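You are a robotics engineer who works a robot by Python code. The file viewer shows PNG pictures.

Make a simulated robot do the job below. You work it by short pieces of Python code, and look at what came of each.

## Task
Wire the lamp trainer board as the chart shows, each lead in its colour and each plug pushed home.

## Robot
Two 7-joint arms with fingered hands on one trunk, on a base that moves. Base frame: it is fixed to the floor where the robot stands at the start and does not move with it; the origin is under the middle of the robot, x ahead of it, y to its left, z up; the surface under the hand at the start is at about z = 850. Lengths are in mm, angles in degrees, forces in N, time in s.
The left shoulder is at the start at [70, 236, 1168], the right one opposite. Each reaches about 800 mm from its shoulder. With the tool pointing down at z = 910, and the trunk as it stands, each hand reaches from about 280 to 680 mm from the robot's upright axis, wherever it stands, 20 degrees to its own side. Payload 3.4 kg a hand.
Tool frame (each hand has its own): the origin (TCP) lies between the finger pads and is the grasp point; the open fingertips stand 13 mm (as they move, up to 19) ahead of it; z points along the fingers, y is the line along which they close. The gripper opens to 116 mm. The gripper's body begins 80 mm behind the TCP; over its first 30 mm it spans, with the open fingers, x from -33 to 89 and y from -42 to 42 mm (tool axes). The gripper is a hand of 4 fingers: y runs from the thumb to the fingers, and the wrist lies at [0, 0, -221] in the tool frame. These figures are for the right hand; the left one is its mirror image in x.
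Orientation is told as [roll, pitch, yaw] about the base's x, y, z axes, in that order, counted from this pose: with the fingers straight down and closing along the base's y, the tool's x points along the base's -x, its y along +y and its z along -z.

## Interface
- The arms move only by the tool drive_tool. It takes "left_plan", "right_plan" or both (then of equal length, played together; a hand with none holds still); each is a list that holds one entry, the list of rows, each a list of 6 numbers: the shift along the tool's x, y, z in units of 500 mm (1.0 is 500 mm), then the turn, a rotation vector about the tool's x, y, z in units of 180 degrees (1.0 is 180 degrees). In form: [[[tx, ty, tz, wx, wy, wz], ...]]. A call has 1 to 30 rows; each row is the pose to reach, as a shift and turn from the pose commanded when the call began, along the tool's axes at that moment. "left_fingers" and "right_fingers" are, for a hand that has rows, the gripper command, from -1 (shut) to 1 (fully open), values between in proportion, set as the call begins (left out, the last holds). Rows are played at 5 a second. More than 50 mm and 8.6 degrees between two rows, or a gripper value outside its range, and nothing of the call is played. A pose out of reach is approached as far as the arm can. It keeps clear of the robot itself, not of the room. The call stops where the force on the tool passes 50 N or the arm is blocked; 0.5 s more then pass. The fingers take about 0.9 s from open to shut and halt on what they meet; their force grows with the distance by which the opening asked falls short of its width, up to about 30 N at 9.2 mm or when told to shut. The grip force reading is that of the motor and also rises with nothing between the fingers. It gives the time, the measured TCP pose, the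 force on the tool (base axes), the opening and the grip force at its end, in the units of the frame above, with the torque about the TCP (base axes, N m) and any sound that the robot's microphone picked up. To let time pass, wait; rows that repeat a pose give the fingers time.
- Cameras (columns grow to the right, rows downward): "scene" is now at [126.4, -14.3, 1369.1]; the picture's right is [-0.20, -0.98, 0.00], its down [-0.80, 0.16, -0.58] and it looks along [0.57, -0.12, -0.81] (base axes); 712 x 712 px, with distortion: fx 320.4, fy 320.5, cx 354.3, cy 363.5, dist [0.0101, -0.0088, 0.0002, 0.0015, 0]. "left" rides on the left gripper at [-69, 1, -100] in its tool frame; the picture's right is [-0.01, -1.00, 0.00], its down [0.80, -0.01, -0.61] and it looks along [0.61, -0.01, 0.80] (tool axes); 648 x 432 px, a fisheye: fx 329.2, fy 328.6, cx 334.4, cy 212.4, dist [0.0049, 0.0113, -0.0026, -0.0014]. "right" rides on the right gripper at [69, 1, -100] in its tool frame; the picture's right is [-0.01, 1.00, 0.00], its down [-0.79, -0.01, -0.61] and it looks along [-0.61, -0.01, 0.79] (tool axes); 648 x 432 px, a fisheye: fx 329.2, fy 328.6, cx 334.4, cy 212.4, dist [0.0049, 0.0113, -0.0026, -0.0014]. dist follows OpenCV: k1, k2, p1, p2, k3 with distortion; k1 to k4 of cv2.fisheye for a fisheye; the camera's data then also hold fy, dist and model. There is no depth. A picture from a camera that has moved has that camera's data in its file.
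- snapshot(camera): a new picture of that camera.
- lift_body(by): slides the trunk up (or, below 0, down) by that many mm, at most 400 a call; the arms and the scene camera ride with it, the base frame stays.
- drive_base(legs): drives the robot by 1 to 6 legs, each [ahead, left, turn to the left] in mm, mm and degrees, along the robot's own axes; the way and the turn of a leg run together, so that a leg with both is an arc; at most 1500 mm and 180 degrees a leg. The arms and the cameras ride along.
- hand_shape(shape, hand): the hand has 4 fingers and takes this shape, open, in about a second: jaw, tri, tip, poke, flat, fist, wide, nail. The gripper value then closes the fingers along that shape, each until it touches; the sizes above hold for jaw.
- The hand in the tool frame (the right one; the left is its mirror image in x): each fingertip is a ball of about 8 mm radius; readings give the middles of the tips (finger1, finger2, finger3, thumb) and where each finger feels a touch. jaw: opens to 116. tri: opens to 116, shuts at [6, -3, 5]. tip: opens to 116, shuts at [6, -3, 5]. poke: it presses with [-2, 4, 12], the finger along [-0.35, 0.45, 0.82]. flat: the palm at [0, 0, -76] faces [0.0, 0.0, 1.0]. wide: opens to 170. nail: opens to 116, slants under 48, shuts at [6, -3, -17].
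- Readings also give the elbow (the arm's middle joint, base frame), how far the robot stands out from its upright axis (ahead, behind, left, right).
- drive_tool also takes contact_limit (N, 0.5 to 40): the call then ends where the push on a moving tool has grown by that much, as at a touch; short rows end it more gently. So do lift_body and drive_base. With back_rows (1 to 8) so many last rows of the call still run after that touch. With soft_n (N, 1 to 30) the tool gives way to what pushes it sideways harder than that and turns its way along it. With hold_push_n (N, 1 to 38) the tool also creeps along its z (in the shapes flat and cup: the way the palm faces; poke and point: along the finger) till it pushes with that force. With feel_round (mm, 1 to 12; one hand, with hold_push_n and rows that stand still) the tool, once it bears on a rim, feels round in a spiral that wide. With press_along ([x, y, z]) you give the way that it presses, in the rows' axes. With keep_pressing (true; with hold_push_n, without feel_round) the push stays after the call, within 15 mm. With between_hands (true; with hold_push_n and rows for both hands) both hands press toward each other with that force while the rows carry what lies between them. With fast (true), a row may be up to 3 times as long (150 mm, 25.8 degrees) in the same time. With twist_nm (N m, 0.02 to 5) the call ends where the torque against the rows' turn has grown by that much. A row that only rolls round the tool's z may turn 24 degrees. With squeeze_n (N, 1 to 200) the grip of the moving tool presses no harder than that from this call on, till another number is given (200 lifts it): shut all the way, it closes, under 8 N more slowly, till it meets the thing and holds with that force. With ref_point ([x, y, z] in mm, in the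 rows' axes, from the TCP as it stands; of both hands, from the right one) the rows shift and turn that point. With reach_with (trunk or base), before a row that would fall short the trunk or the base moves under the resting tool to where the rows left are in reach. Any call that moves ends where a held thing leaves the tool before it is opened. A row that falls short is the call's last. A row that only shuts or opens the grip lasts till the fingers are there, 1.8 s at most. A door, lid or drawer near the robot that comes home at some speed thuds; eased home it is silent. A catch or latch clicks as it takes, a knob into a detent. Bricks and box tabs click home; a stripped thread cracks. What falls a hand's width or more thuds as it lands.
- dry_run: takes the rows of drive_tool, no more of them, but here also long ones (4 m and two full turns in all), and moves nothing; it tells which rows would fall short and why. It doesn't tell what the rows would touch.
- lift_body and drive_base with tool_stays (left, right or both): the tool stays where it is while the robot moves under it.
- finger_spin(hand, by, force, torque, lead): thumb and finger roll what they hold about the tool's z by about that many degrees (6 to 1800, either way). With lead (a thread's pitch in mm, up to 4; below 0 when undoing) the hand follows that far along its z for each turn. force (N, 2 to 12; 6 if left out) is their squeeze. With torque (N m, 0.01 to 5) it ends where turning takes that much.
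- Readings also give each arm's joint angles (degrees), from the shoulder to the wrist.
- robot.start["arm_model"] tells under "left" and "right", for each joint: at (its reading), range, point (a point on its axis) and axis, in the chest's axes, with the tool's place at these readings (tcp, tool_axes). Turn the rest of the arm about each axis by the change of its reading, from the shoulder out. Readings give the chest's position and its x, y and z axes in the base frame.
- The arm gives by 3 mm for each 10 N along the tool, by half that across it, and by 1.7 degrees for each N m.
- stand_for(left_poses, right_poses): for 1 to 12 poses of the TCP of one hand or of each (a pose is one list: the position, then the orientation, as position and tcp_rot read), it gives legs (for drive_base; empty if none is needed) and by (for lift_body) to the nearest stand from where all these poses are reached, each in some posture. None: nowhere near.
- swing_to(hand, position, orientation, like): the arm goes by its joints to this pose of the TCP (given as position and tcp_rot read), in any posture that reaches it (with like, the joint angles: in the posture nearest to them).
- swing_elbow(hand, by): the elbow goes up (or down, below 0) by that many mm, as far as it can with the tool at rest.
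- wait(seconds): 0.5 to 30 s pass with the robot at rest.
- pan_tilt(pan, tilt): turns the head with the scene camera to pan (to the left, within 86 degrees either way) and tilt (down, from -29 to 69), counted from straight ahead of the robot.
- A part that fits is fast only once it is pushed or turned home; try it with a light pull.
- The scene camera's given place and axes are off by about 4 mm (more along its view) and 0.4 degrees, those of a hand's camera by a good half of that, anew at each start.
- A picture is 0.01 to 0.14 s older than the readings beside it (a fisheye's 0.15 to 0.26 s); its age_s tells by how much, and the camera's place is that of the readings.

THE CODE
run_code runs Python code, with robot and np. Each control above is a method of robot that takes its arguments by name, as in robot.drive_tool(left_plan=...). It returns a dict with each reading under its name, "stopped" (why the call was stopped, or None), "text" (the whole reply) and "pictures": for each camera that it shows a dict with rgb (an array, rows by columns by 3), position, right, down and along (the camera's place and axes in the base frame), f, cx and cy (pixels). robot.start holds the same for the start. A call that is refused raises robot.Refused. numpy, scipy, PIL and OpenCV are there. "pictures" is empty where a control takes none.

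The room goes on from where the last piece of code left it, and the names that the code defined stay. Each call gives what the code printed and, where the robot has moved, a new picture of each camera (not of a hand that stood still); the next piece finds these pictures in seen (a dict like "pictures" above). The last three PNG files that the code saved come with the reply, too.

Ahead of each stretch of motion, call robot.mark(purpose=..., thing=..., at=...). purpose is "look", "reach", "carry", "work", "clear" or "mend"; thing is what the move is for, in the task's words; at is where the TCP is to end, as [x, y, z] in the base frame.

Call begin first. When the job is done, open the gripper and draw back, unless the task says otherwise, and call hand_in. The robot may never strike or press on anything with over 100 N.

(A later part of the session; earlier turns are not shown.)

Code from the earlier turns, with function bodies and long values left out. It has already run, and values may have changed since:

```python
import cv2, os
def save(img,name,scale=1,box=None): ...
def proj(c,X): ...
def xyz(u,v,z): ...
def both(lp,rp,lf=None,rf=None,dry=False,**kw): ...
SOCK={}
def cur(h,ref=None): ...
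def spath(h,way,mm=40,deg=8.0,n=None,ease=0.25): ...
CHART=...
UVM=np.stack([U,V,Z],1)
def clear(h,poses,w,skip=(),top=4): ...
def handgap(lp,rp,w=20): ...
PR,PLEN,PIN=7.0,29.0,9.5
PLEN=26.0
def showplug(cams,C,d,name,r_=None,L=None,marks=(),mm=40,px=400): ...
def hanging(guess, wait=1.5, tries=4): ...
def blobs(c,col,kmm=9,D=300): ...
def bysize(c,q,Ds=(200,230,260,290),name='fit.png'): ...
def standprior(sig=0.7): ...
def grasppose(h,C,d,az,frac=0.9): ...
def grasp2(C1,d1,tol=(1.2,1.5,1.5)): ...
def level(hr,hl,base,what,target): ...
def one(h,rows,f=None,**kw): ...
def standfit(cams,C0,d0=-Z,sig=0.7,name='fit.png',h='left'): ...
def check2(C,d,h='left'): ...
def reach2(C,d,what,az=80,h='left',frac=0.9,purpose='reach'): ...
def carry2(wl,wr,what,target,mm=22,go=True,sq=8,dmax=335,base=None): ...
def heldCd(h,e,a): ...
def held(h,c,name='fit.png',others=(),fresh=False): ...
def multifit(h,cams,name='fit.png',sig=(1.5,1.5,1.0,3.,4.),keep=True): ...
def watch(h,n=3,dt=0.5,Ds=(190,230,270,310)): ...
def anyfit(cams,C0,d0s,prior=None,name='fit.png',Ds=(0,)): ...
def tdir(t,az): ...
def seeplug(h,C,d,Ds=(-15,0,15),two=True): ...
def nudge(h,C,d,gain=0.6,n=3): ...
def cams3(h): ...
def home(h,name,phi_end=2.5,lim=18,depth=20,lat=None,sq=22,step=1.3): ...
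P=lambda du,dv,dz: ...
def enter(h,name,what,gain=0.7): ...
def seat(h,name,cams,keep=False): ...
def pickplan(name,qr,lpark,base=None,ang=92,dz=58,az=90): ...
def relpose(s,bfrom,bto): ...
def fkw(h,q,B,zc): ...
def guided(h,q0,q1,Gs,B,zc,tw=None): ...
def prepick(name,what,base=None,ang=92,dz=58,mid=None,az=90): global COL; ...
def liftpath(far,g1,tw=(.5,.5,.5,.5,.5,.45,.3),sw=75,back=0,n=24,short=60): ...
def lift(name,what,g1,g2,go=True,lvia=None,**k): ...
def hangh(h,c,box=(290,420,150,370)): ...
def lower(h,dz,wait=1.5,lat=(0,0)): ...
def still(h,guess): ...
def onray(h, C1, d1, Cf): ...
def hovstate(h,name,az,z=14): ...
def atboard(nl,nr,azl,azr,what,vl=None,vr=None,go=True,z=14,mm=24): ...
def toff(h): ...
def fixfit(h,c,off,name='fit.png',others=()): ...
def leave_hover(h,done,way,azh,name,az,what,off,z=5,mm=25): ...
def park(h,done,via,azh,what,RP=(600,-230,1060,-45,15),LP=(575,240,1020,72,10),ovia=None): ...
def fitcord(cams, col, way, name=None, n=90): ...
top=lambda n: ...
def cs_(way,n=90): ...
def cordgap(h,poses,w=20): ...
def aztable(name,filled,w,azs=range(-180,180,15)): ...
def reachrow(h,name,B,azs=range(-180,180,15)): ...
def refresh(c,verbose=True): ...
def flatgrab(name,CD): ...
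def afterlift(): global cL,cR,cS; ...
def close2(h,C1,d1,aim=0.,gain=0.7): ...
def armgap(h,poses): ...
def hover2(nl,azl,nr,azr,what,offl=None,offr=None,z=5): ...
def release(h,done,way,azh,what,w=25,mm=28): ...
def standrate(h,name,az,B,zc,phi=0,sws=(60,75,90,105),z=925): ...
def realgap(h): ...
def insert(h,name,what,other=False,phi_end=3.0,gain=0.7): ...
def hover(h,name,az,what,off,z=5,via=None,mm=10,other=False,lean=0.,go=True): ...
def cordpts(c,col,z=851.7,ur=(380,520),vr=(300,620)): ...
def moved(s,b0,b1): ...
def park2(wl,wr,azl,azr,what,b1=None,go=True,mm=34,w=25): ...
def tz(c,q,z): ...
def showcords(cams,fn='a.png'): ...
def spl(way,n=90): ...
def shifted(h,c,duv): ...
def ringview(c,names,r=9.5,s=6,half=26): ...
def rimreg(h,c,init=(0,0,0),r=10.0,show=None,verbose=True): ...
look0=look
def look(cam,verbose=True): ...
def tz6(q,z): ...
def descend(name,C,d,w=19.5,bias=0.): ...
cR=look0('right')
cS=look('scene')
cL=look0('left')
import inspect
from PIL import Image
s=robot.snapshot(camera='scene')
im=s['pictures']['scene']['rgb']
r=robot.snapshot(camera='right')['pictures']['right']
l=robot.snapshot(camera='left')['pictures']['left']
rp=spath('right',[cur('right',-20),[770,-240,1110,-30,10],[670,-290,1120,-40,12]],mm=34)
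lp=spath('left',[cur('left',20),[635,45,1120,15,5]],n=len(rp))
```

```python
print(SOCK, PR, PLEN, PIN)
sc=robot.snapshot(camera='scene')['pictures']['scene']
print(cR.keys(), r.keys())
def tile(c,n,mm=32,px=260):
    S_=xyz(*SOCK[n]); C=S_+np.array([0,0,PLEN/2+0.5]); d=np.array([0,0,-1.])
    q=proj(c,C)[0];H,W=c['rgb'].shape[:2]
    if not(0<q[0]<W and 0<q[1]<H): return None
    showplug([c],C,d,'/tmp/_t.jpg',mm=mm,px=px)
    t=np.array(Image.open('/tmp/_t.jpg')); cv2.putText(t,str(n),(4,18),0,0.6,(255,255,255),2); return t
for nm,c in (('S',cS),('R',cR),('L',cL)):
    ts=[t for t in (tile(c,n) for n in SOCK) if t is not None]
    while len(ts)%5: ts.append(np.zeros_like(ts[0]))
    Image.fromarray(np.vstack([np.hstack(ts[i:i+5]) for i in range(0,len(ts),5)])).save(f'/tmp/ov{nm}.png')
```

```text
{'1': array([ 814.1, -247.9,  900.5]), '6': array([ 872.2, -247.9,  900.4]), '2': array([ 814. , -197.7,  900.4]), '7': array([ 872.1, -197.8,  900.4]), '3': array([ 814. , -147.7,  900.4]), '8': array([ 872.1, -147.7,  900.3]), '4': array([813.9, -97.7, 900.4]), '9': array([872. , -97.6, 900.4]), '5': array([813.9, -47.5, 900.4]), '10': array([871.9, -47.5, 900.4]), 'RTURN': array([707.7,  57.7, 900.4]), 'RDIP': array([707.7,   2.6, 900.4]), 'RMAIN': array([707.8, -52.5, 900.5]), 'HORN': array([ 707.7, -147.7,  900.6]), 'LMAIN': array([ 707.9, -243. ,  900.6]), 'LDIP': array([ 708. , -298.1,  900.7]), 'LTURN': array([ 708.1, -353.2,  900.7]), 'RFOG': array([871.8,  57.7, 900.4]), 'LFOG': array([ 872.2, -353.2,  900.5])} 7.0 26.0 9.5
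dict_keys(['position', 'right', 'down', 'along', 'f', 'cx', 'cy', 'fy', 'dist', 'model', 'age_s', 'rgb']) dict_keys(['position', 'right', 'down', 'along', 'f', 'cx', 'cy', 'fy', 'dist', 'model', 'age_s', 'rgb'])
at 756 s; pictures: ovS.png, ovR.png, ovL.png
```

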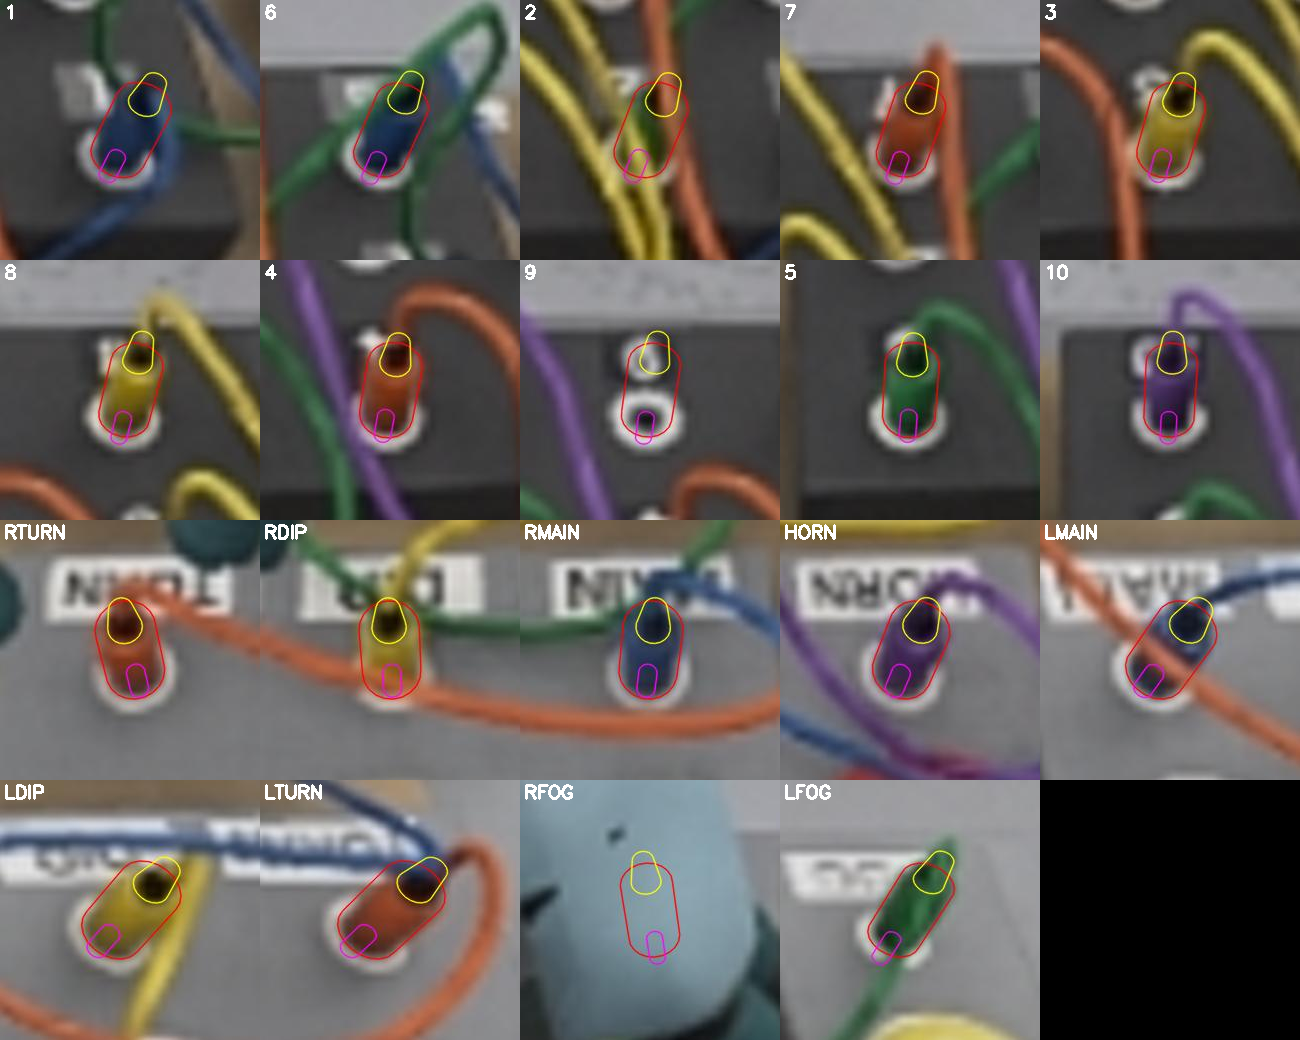

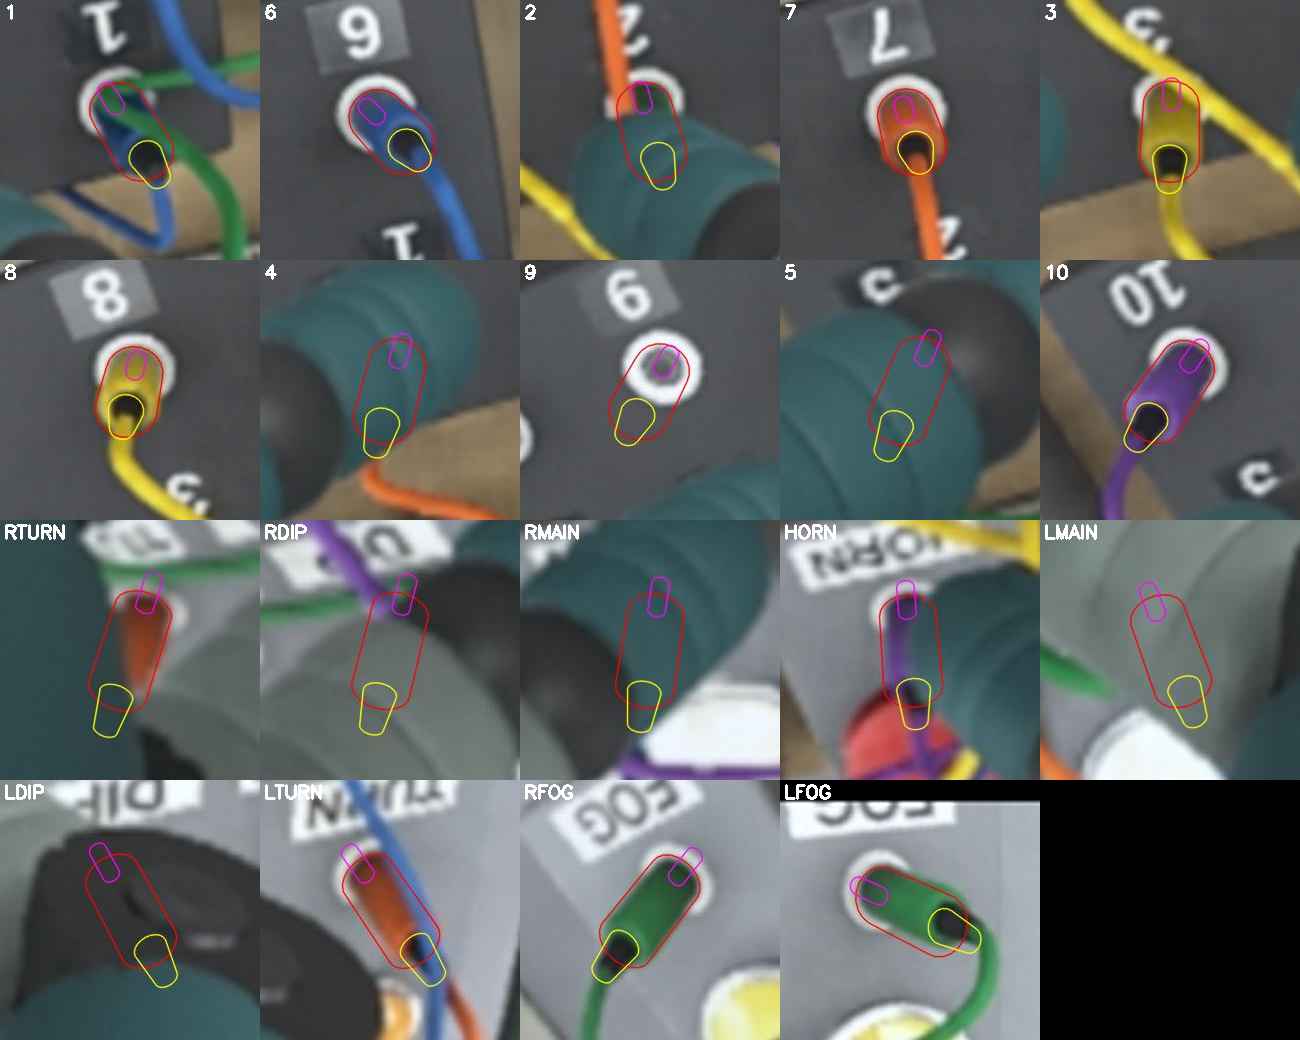

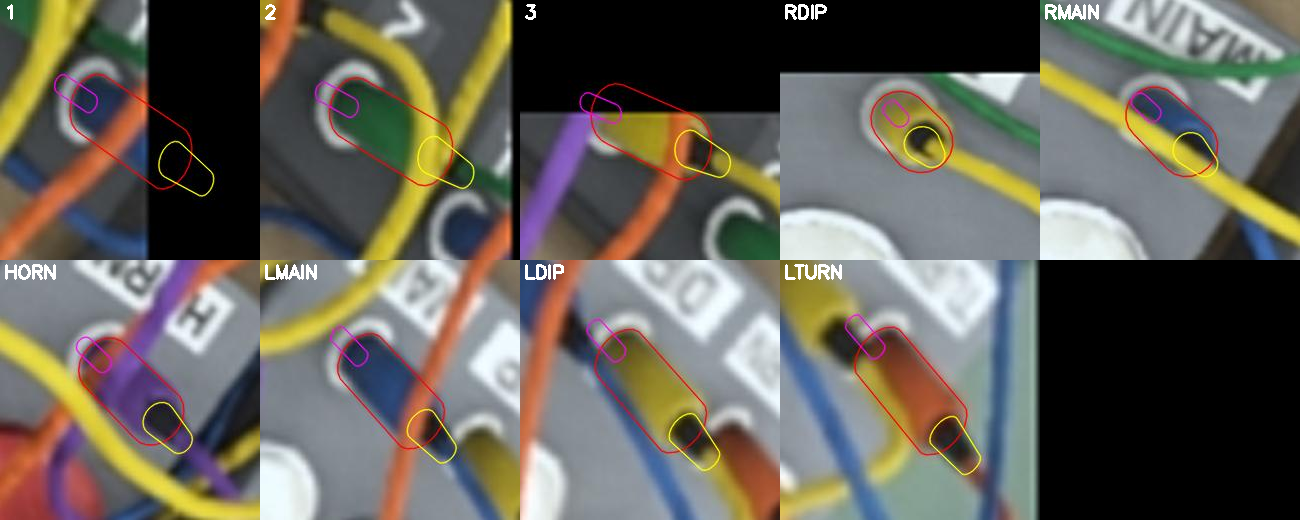

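```python
robot.mark(purpose='clear',thing='lamp trainer board',at=[float(round(v)) for v in rp[-1][0]])
o=both(lp,rp,lf=1,rf=1)
print(o['text'][:1800] if isinstance(o,dict) else o)
im=robot.snapshot(camera='scene')['pictures']['scene']['rgb']
Image.fromarray(im[335:505,270:570]).resize((1800,1020),Image.LANCZOS).save('/tmp/fin_sz.png')
```

```text
clock: 758.4
left_position: [641.4, -132.9, 1120.8]
left_tcp_rot: [0.2, 10.0, -0.9]
left_wrist_force: [0.6, 0.3, 0.3]
left_ft_torque: [0.0, 0.02, -0.01]
left_gripper_width: 115.0
left_grasp_force: 0.0
left_shape: jaw
left_fingertips: [[-19.0, 65.9, 5.0], [18.9, 65.3, 4.0], [19.1, -66.1, 4.9], [-18.4, -66.3, 3.9]]
left_joint angles: [86.5, 20.6, -77.7, 110.1, -79.4, 100.8, 6.3]
left_elbow: [676.6, 165.9, 1279.4]
right_position: [571.5, -474.7, 1125.3]
right_tcp_rot: [0.5, -3.0, 123.9]
right_wrist_force: [-0.2, 0.4, -0.9]
right_ft_torque: [0.01, -0.03, 0.01]
right_gripper_width: 115.9
right_grasp_force: 0.0
right_shape: tip
right_fingertips: [[18.4, 66.3, 5.4], [-18.8, 64.9, 5.2], [-18.8, -65.8, 3.4], [18.2, -66.2, 5.1]]
right_joint angles: [123.8, 99.5, -108.7, 136.9, -79.8, 104.3, 0.0]
right_elbow: [317.5, -619.1, 1270.6]
left joints allow a turn about the tool's z of: [170.0, -170.0]
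right joints allow a turn about the tool's z of: [170.0, -170.0]
trunk travel left (down, up): [-799.0, 141.0]
robot x, y, heading: [314.0, -102.0, -6.3]
stands out: [448.0, 263.0, 363.0, 579.0]
chest position: [312.6, -106.5, 1289.1]
chest axes: [[0.9945, -0.1047, -0.0021], [0.1047, 0.9945, 0.0012], [0.002, -0.0015, 1.0]]
head pan, tilt: [-11.6, 54.2]
stops so far: 1
at 758 s; pictures: scene, right, left, fin_sz.png
```

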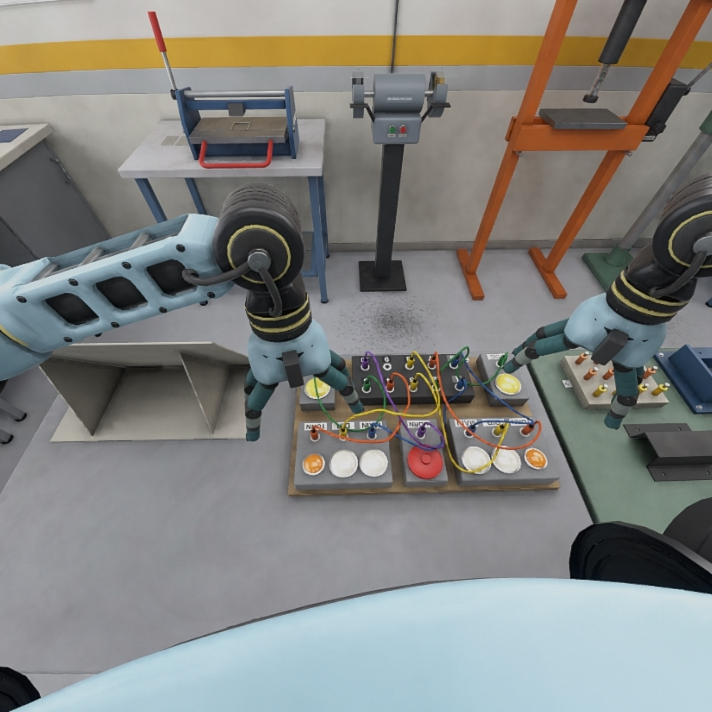

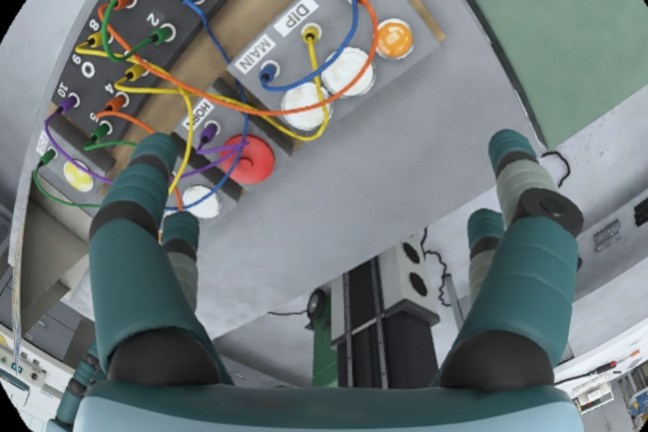

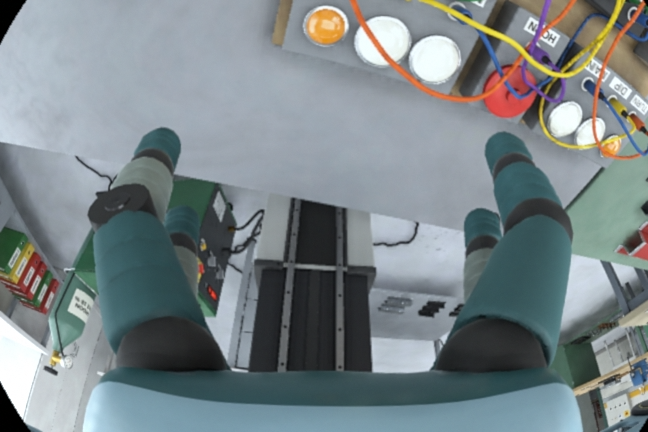

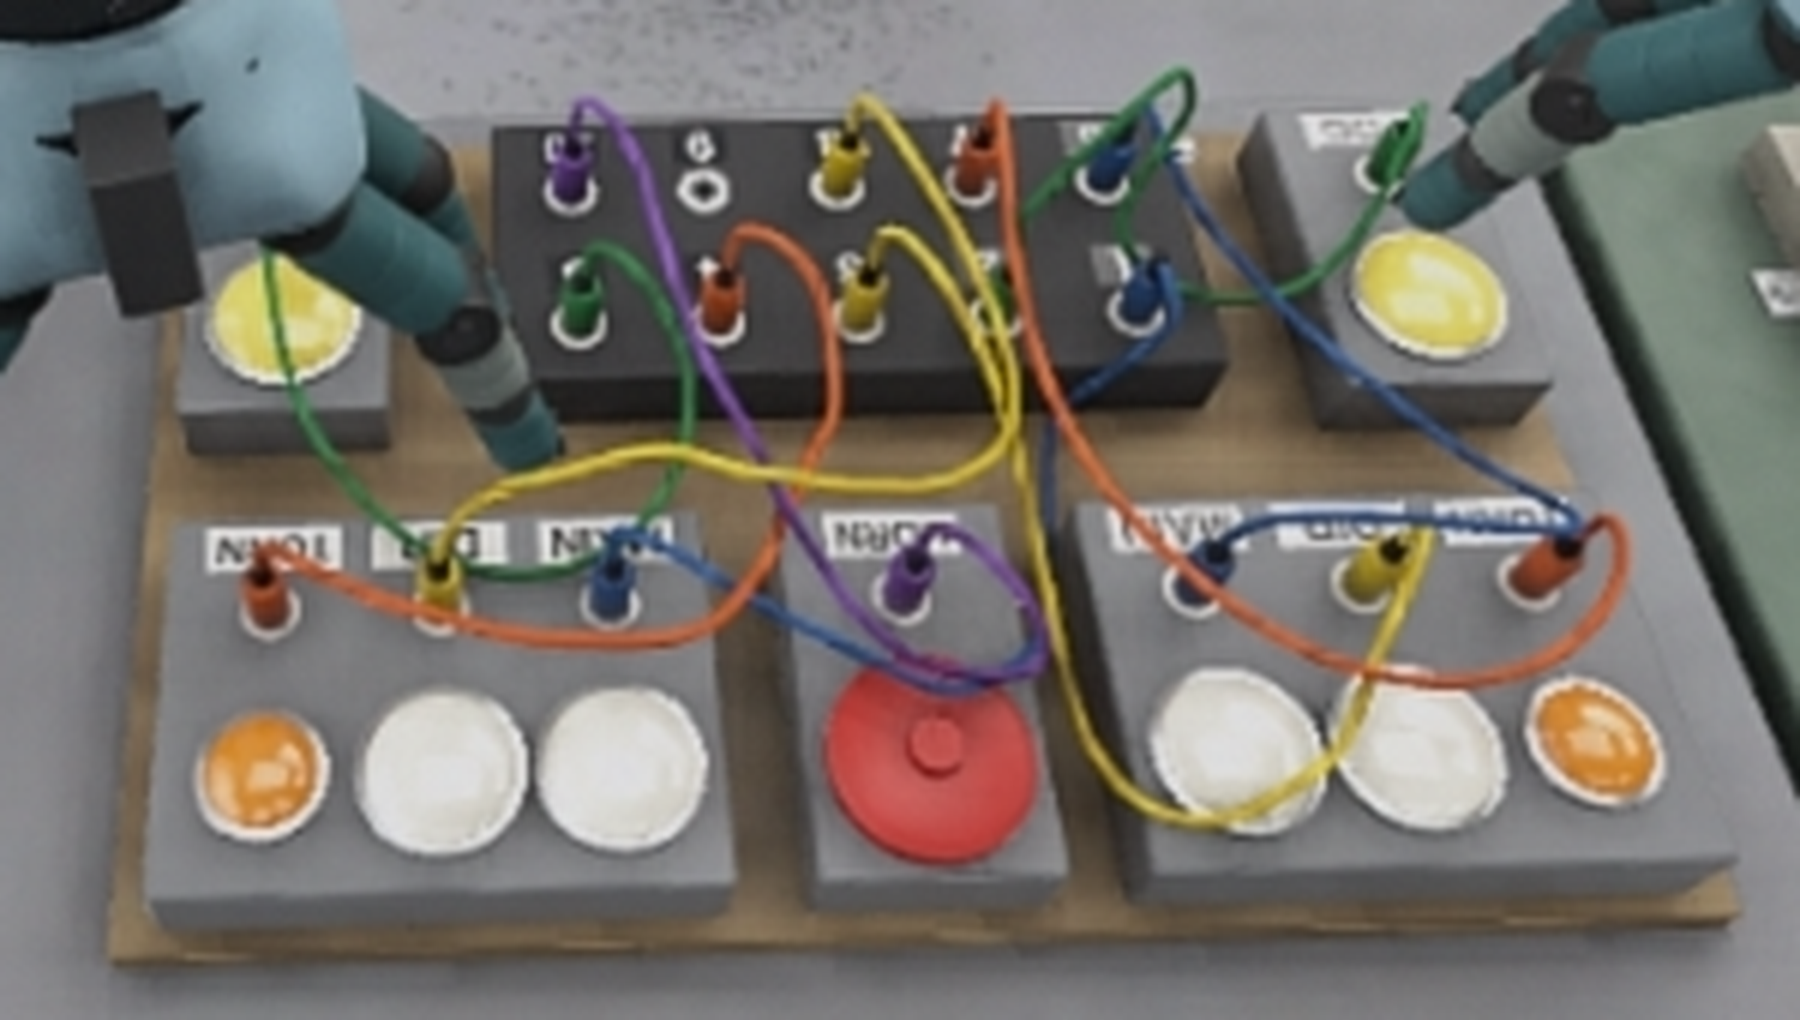

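```python
cands=[]
def walk(name,o,dep=0):
    if isinstance(o,dict):
        if 'rgb' in o and 'position' in o: cands.append((name,o)); return
        if dep<3:
            for k,v in list(o.items()): walk(f'{name}[{k}]',v,dep+1)
    elif isinstance(o,(list,tuple)) and dep<3 and len(o)<60:
        for i,v in enumerate(o): walk(f'{name}[{i}]',v,dep+1)
for k,v in list(globals().items()):
    if not k.startswith('_') and k!='cands': walk(k,v)
print(len(cands), CHART.min(0), CHART.max(0))
Cc=xyz(800,360,990)
res=[];seenp=set()
for n,c in cands:
    key=tuple(np.round(np.array(c['position'],float)).tolist())
    if key in seenp: continue
    seenp.add(key)
    pu=np.array(c['position'])@UVM
    q=proj(c,Cc)[0]
    H_,W_=c['rgb'].shape[:2]
    if pu[0]>850 and 0<q[0]<W_ and 0<q[1]<H_: res.append((n,np.round(pu),np.round(q)))
for x in res: print(x)
```

```text
128 [743. 194. 852.] [ 912.  612. 1116.]
('r', array([ 952., -196., 1155.]), array([ 20., 289.]))
('L2', array([ 964.,  409., 1323.]), array([377., 230.]))
('L3', array([ 960.,  126., 1197.]), array([ 89., 277.]))
('out[1]', array([ 971., -207., 1012.]), array([ 71., 349.]))
('CP[L2]', array([ 963.,  409., 1323.]), array([377., 228.]))
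('CP[L3]', array([ 961.,  125., 1198.]), array([ 88., 275.]))
('cR', array([ 952., -198., 1154.]), array([ 20., 289.]))
('cs[0]', array([ 977., -207.,  998.]), array([ 74., 349.]))
('c0', array([ 941., -348.,  992.]), array([193., 369.]))
('c1', array([ 939., -348.,  992.]), array([191., 369.]))
('FIN[0]', array([ 965., -201., 1001.]), array([ 62., 388.]))
at 758 s; pictures: none, as the robot has not moved
```

```python
d=dict(cands)
for n in ('L2','L3'):
    Image.fromarray(d[n]['rgb']).rotate(180).resize((1620,1080),Image.LANCZOS).save(f'/tmp/ch{n}.png')
```

```text
at 758 s; pictures: chL2.png, chL3.png
```

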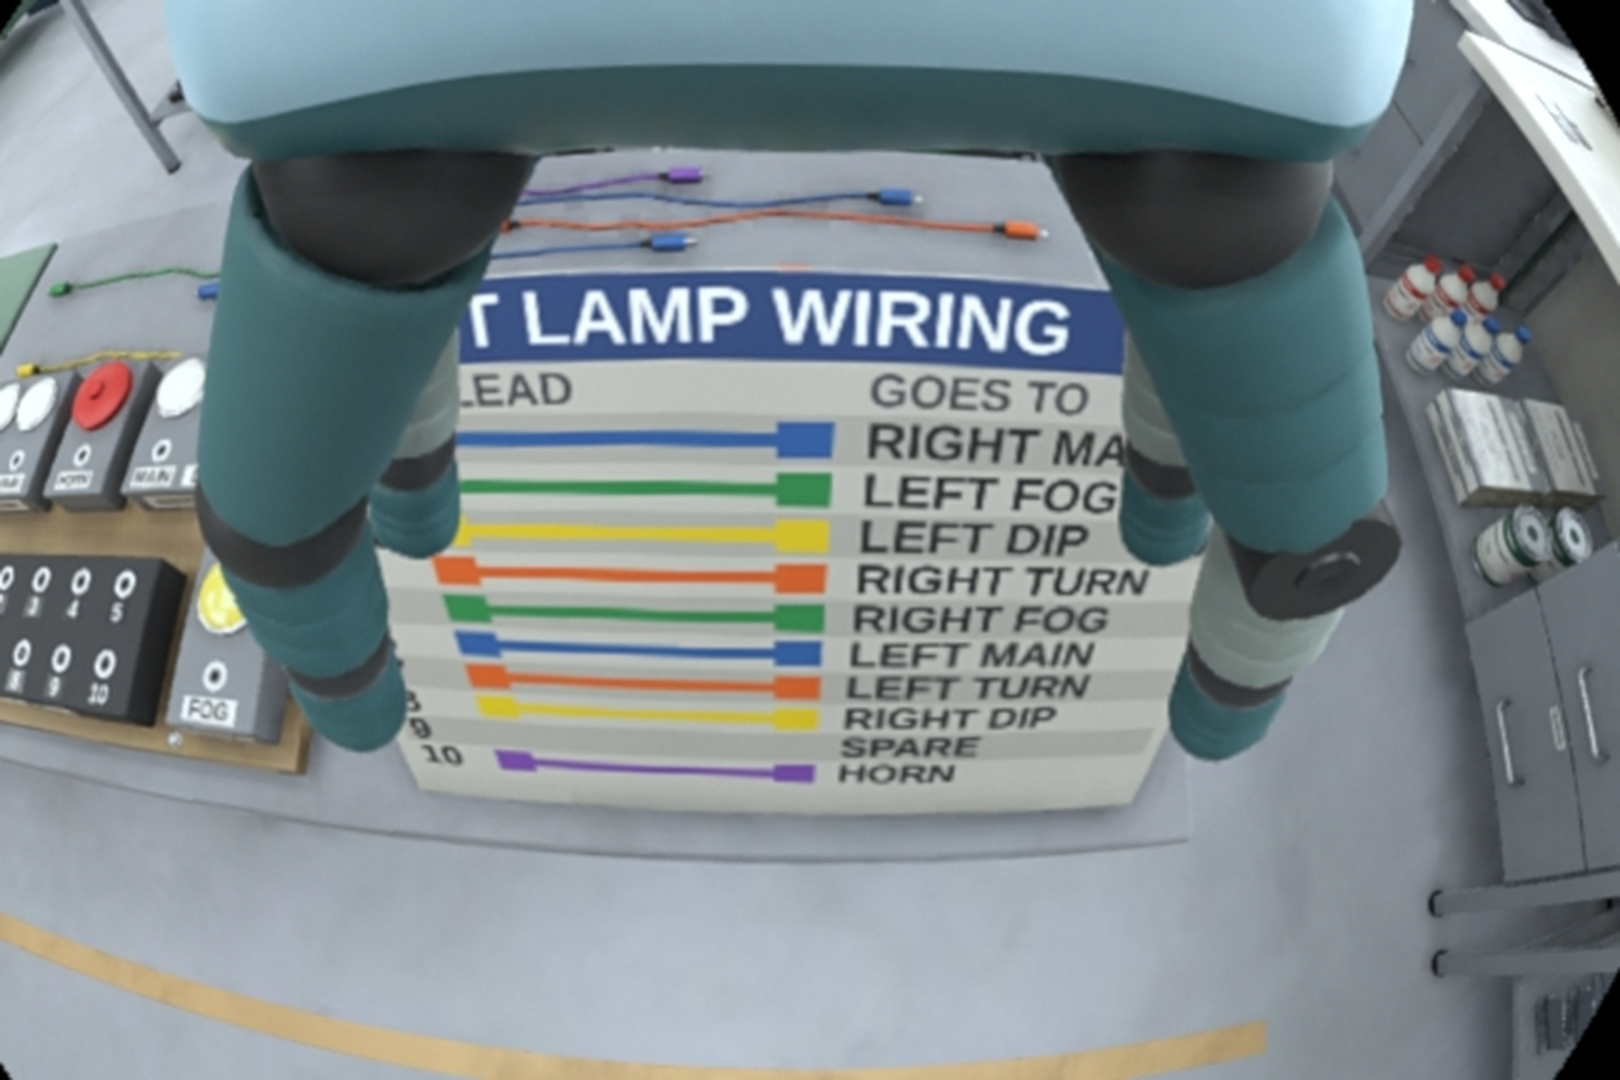

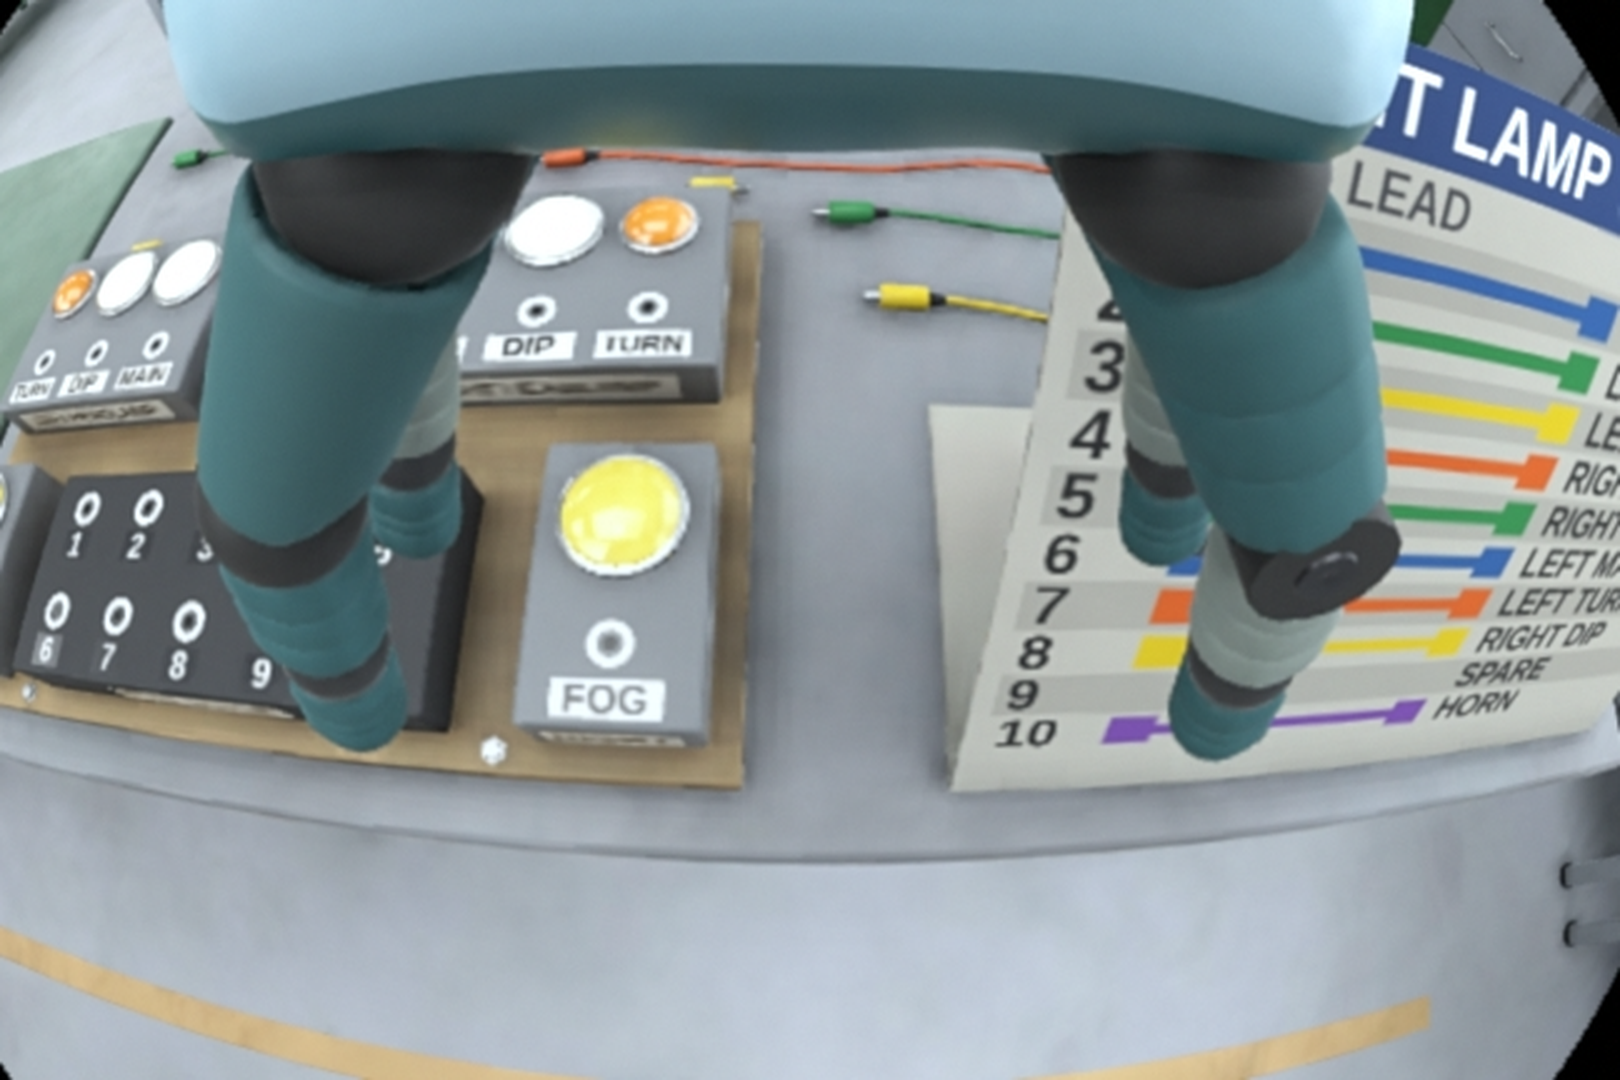

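Request:
hand_in()

```text
Handed in.
```

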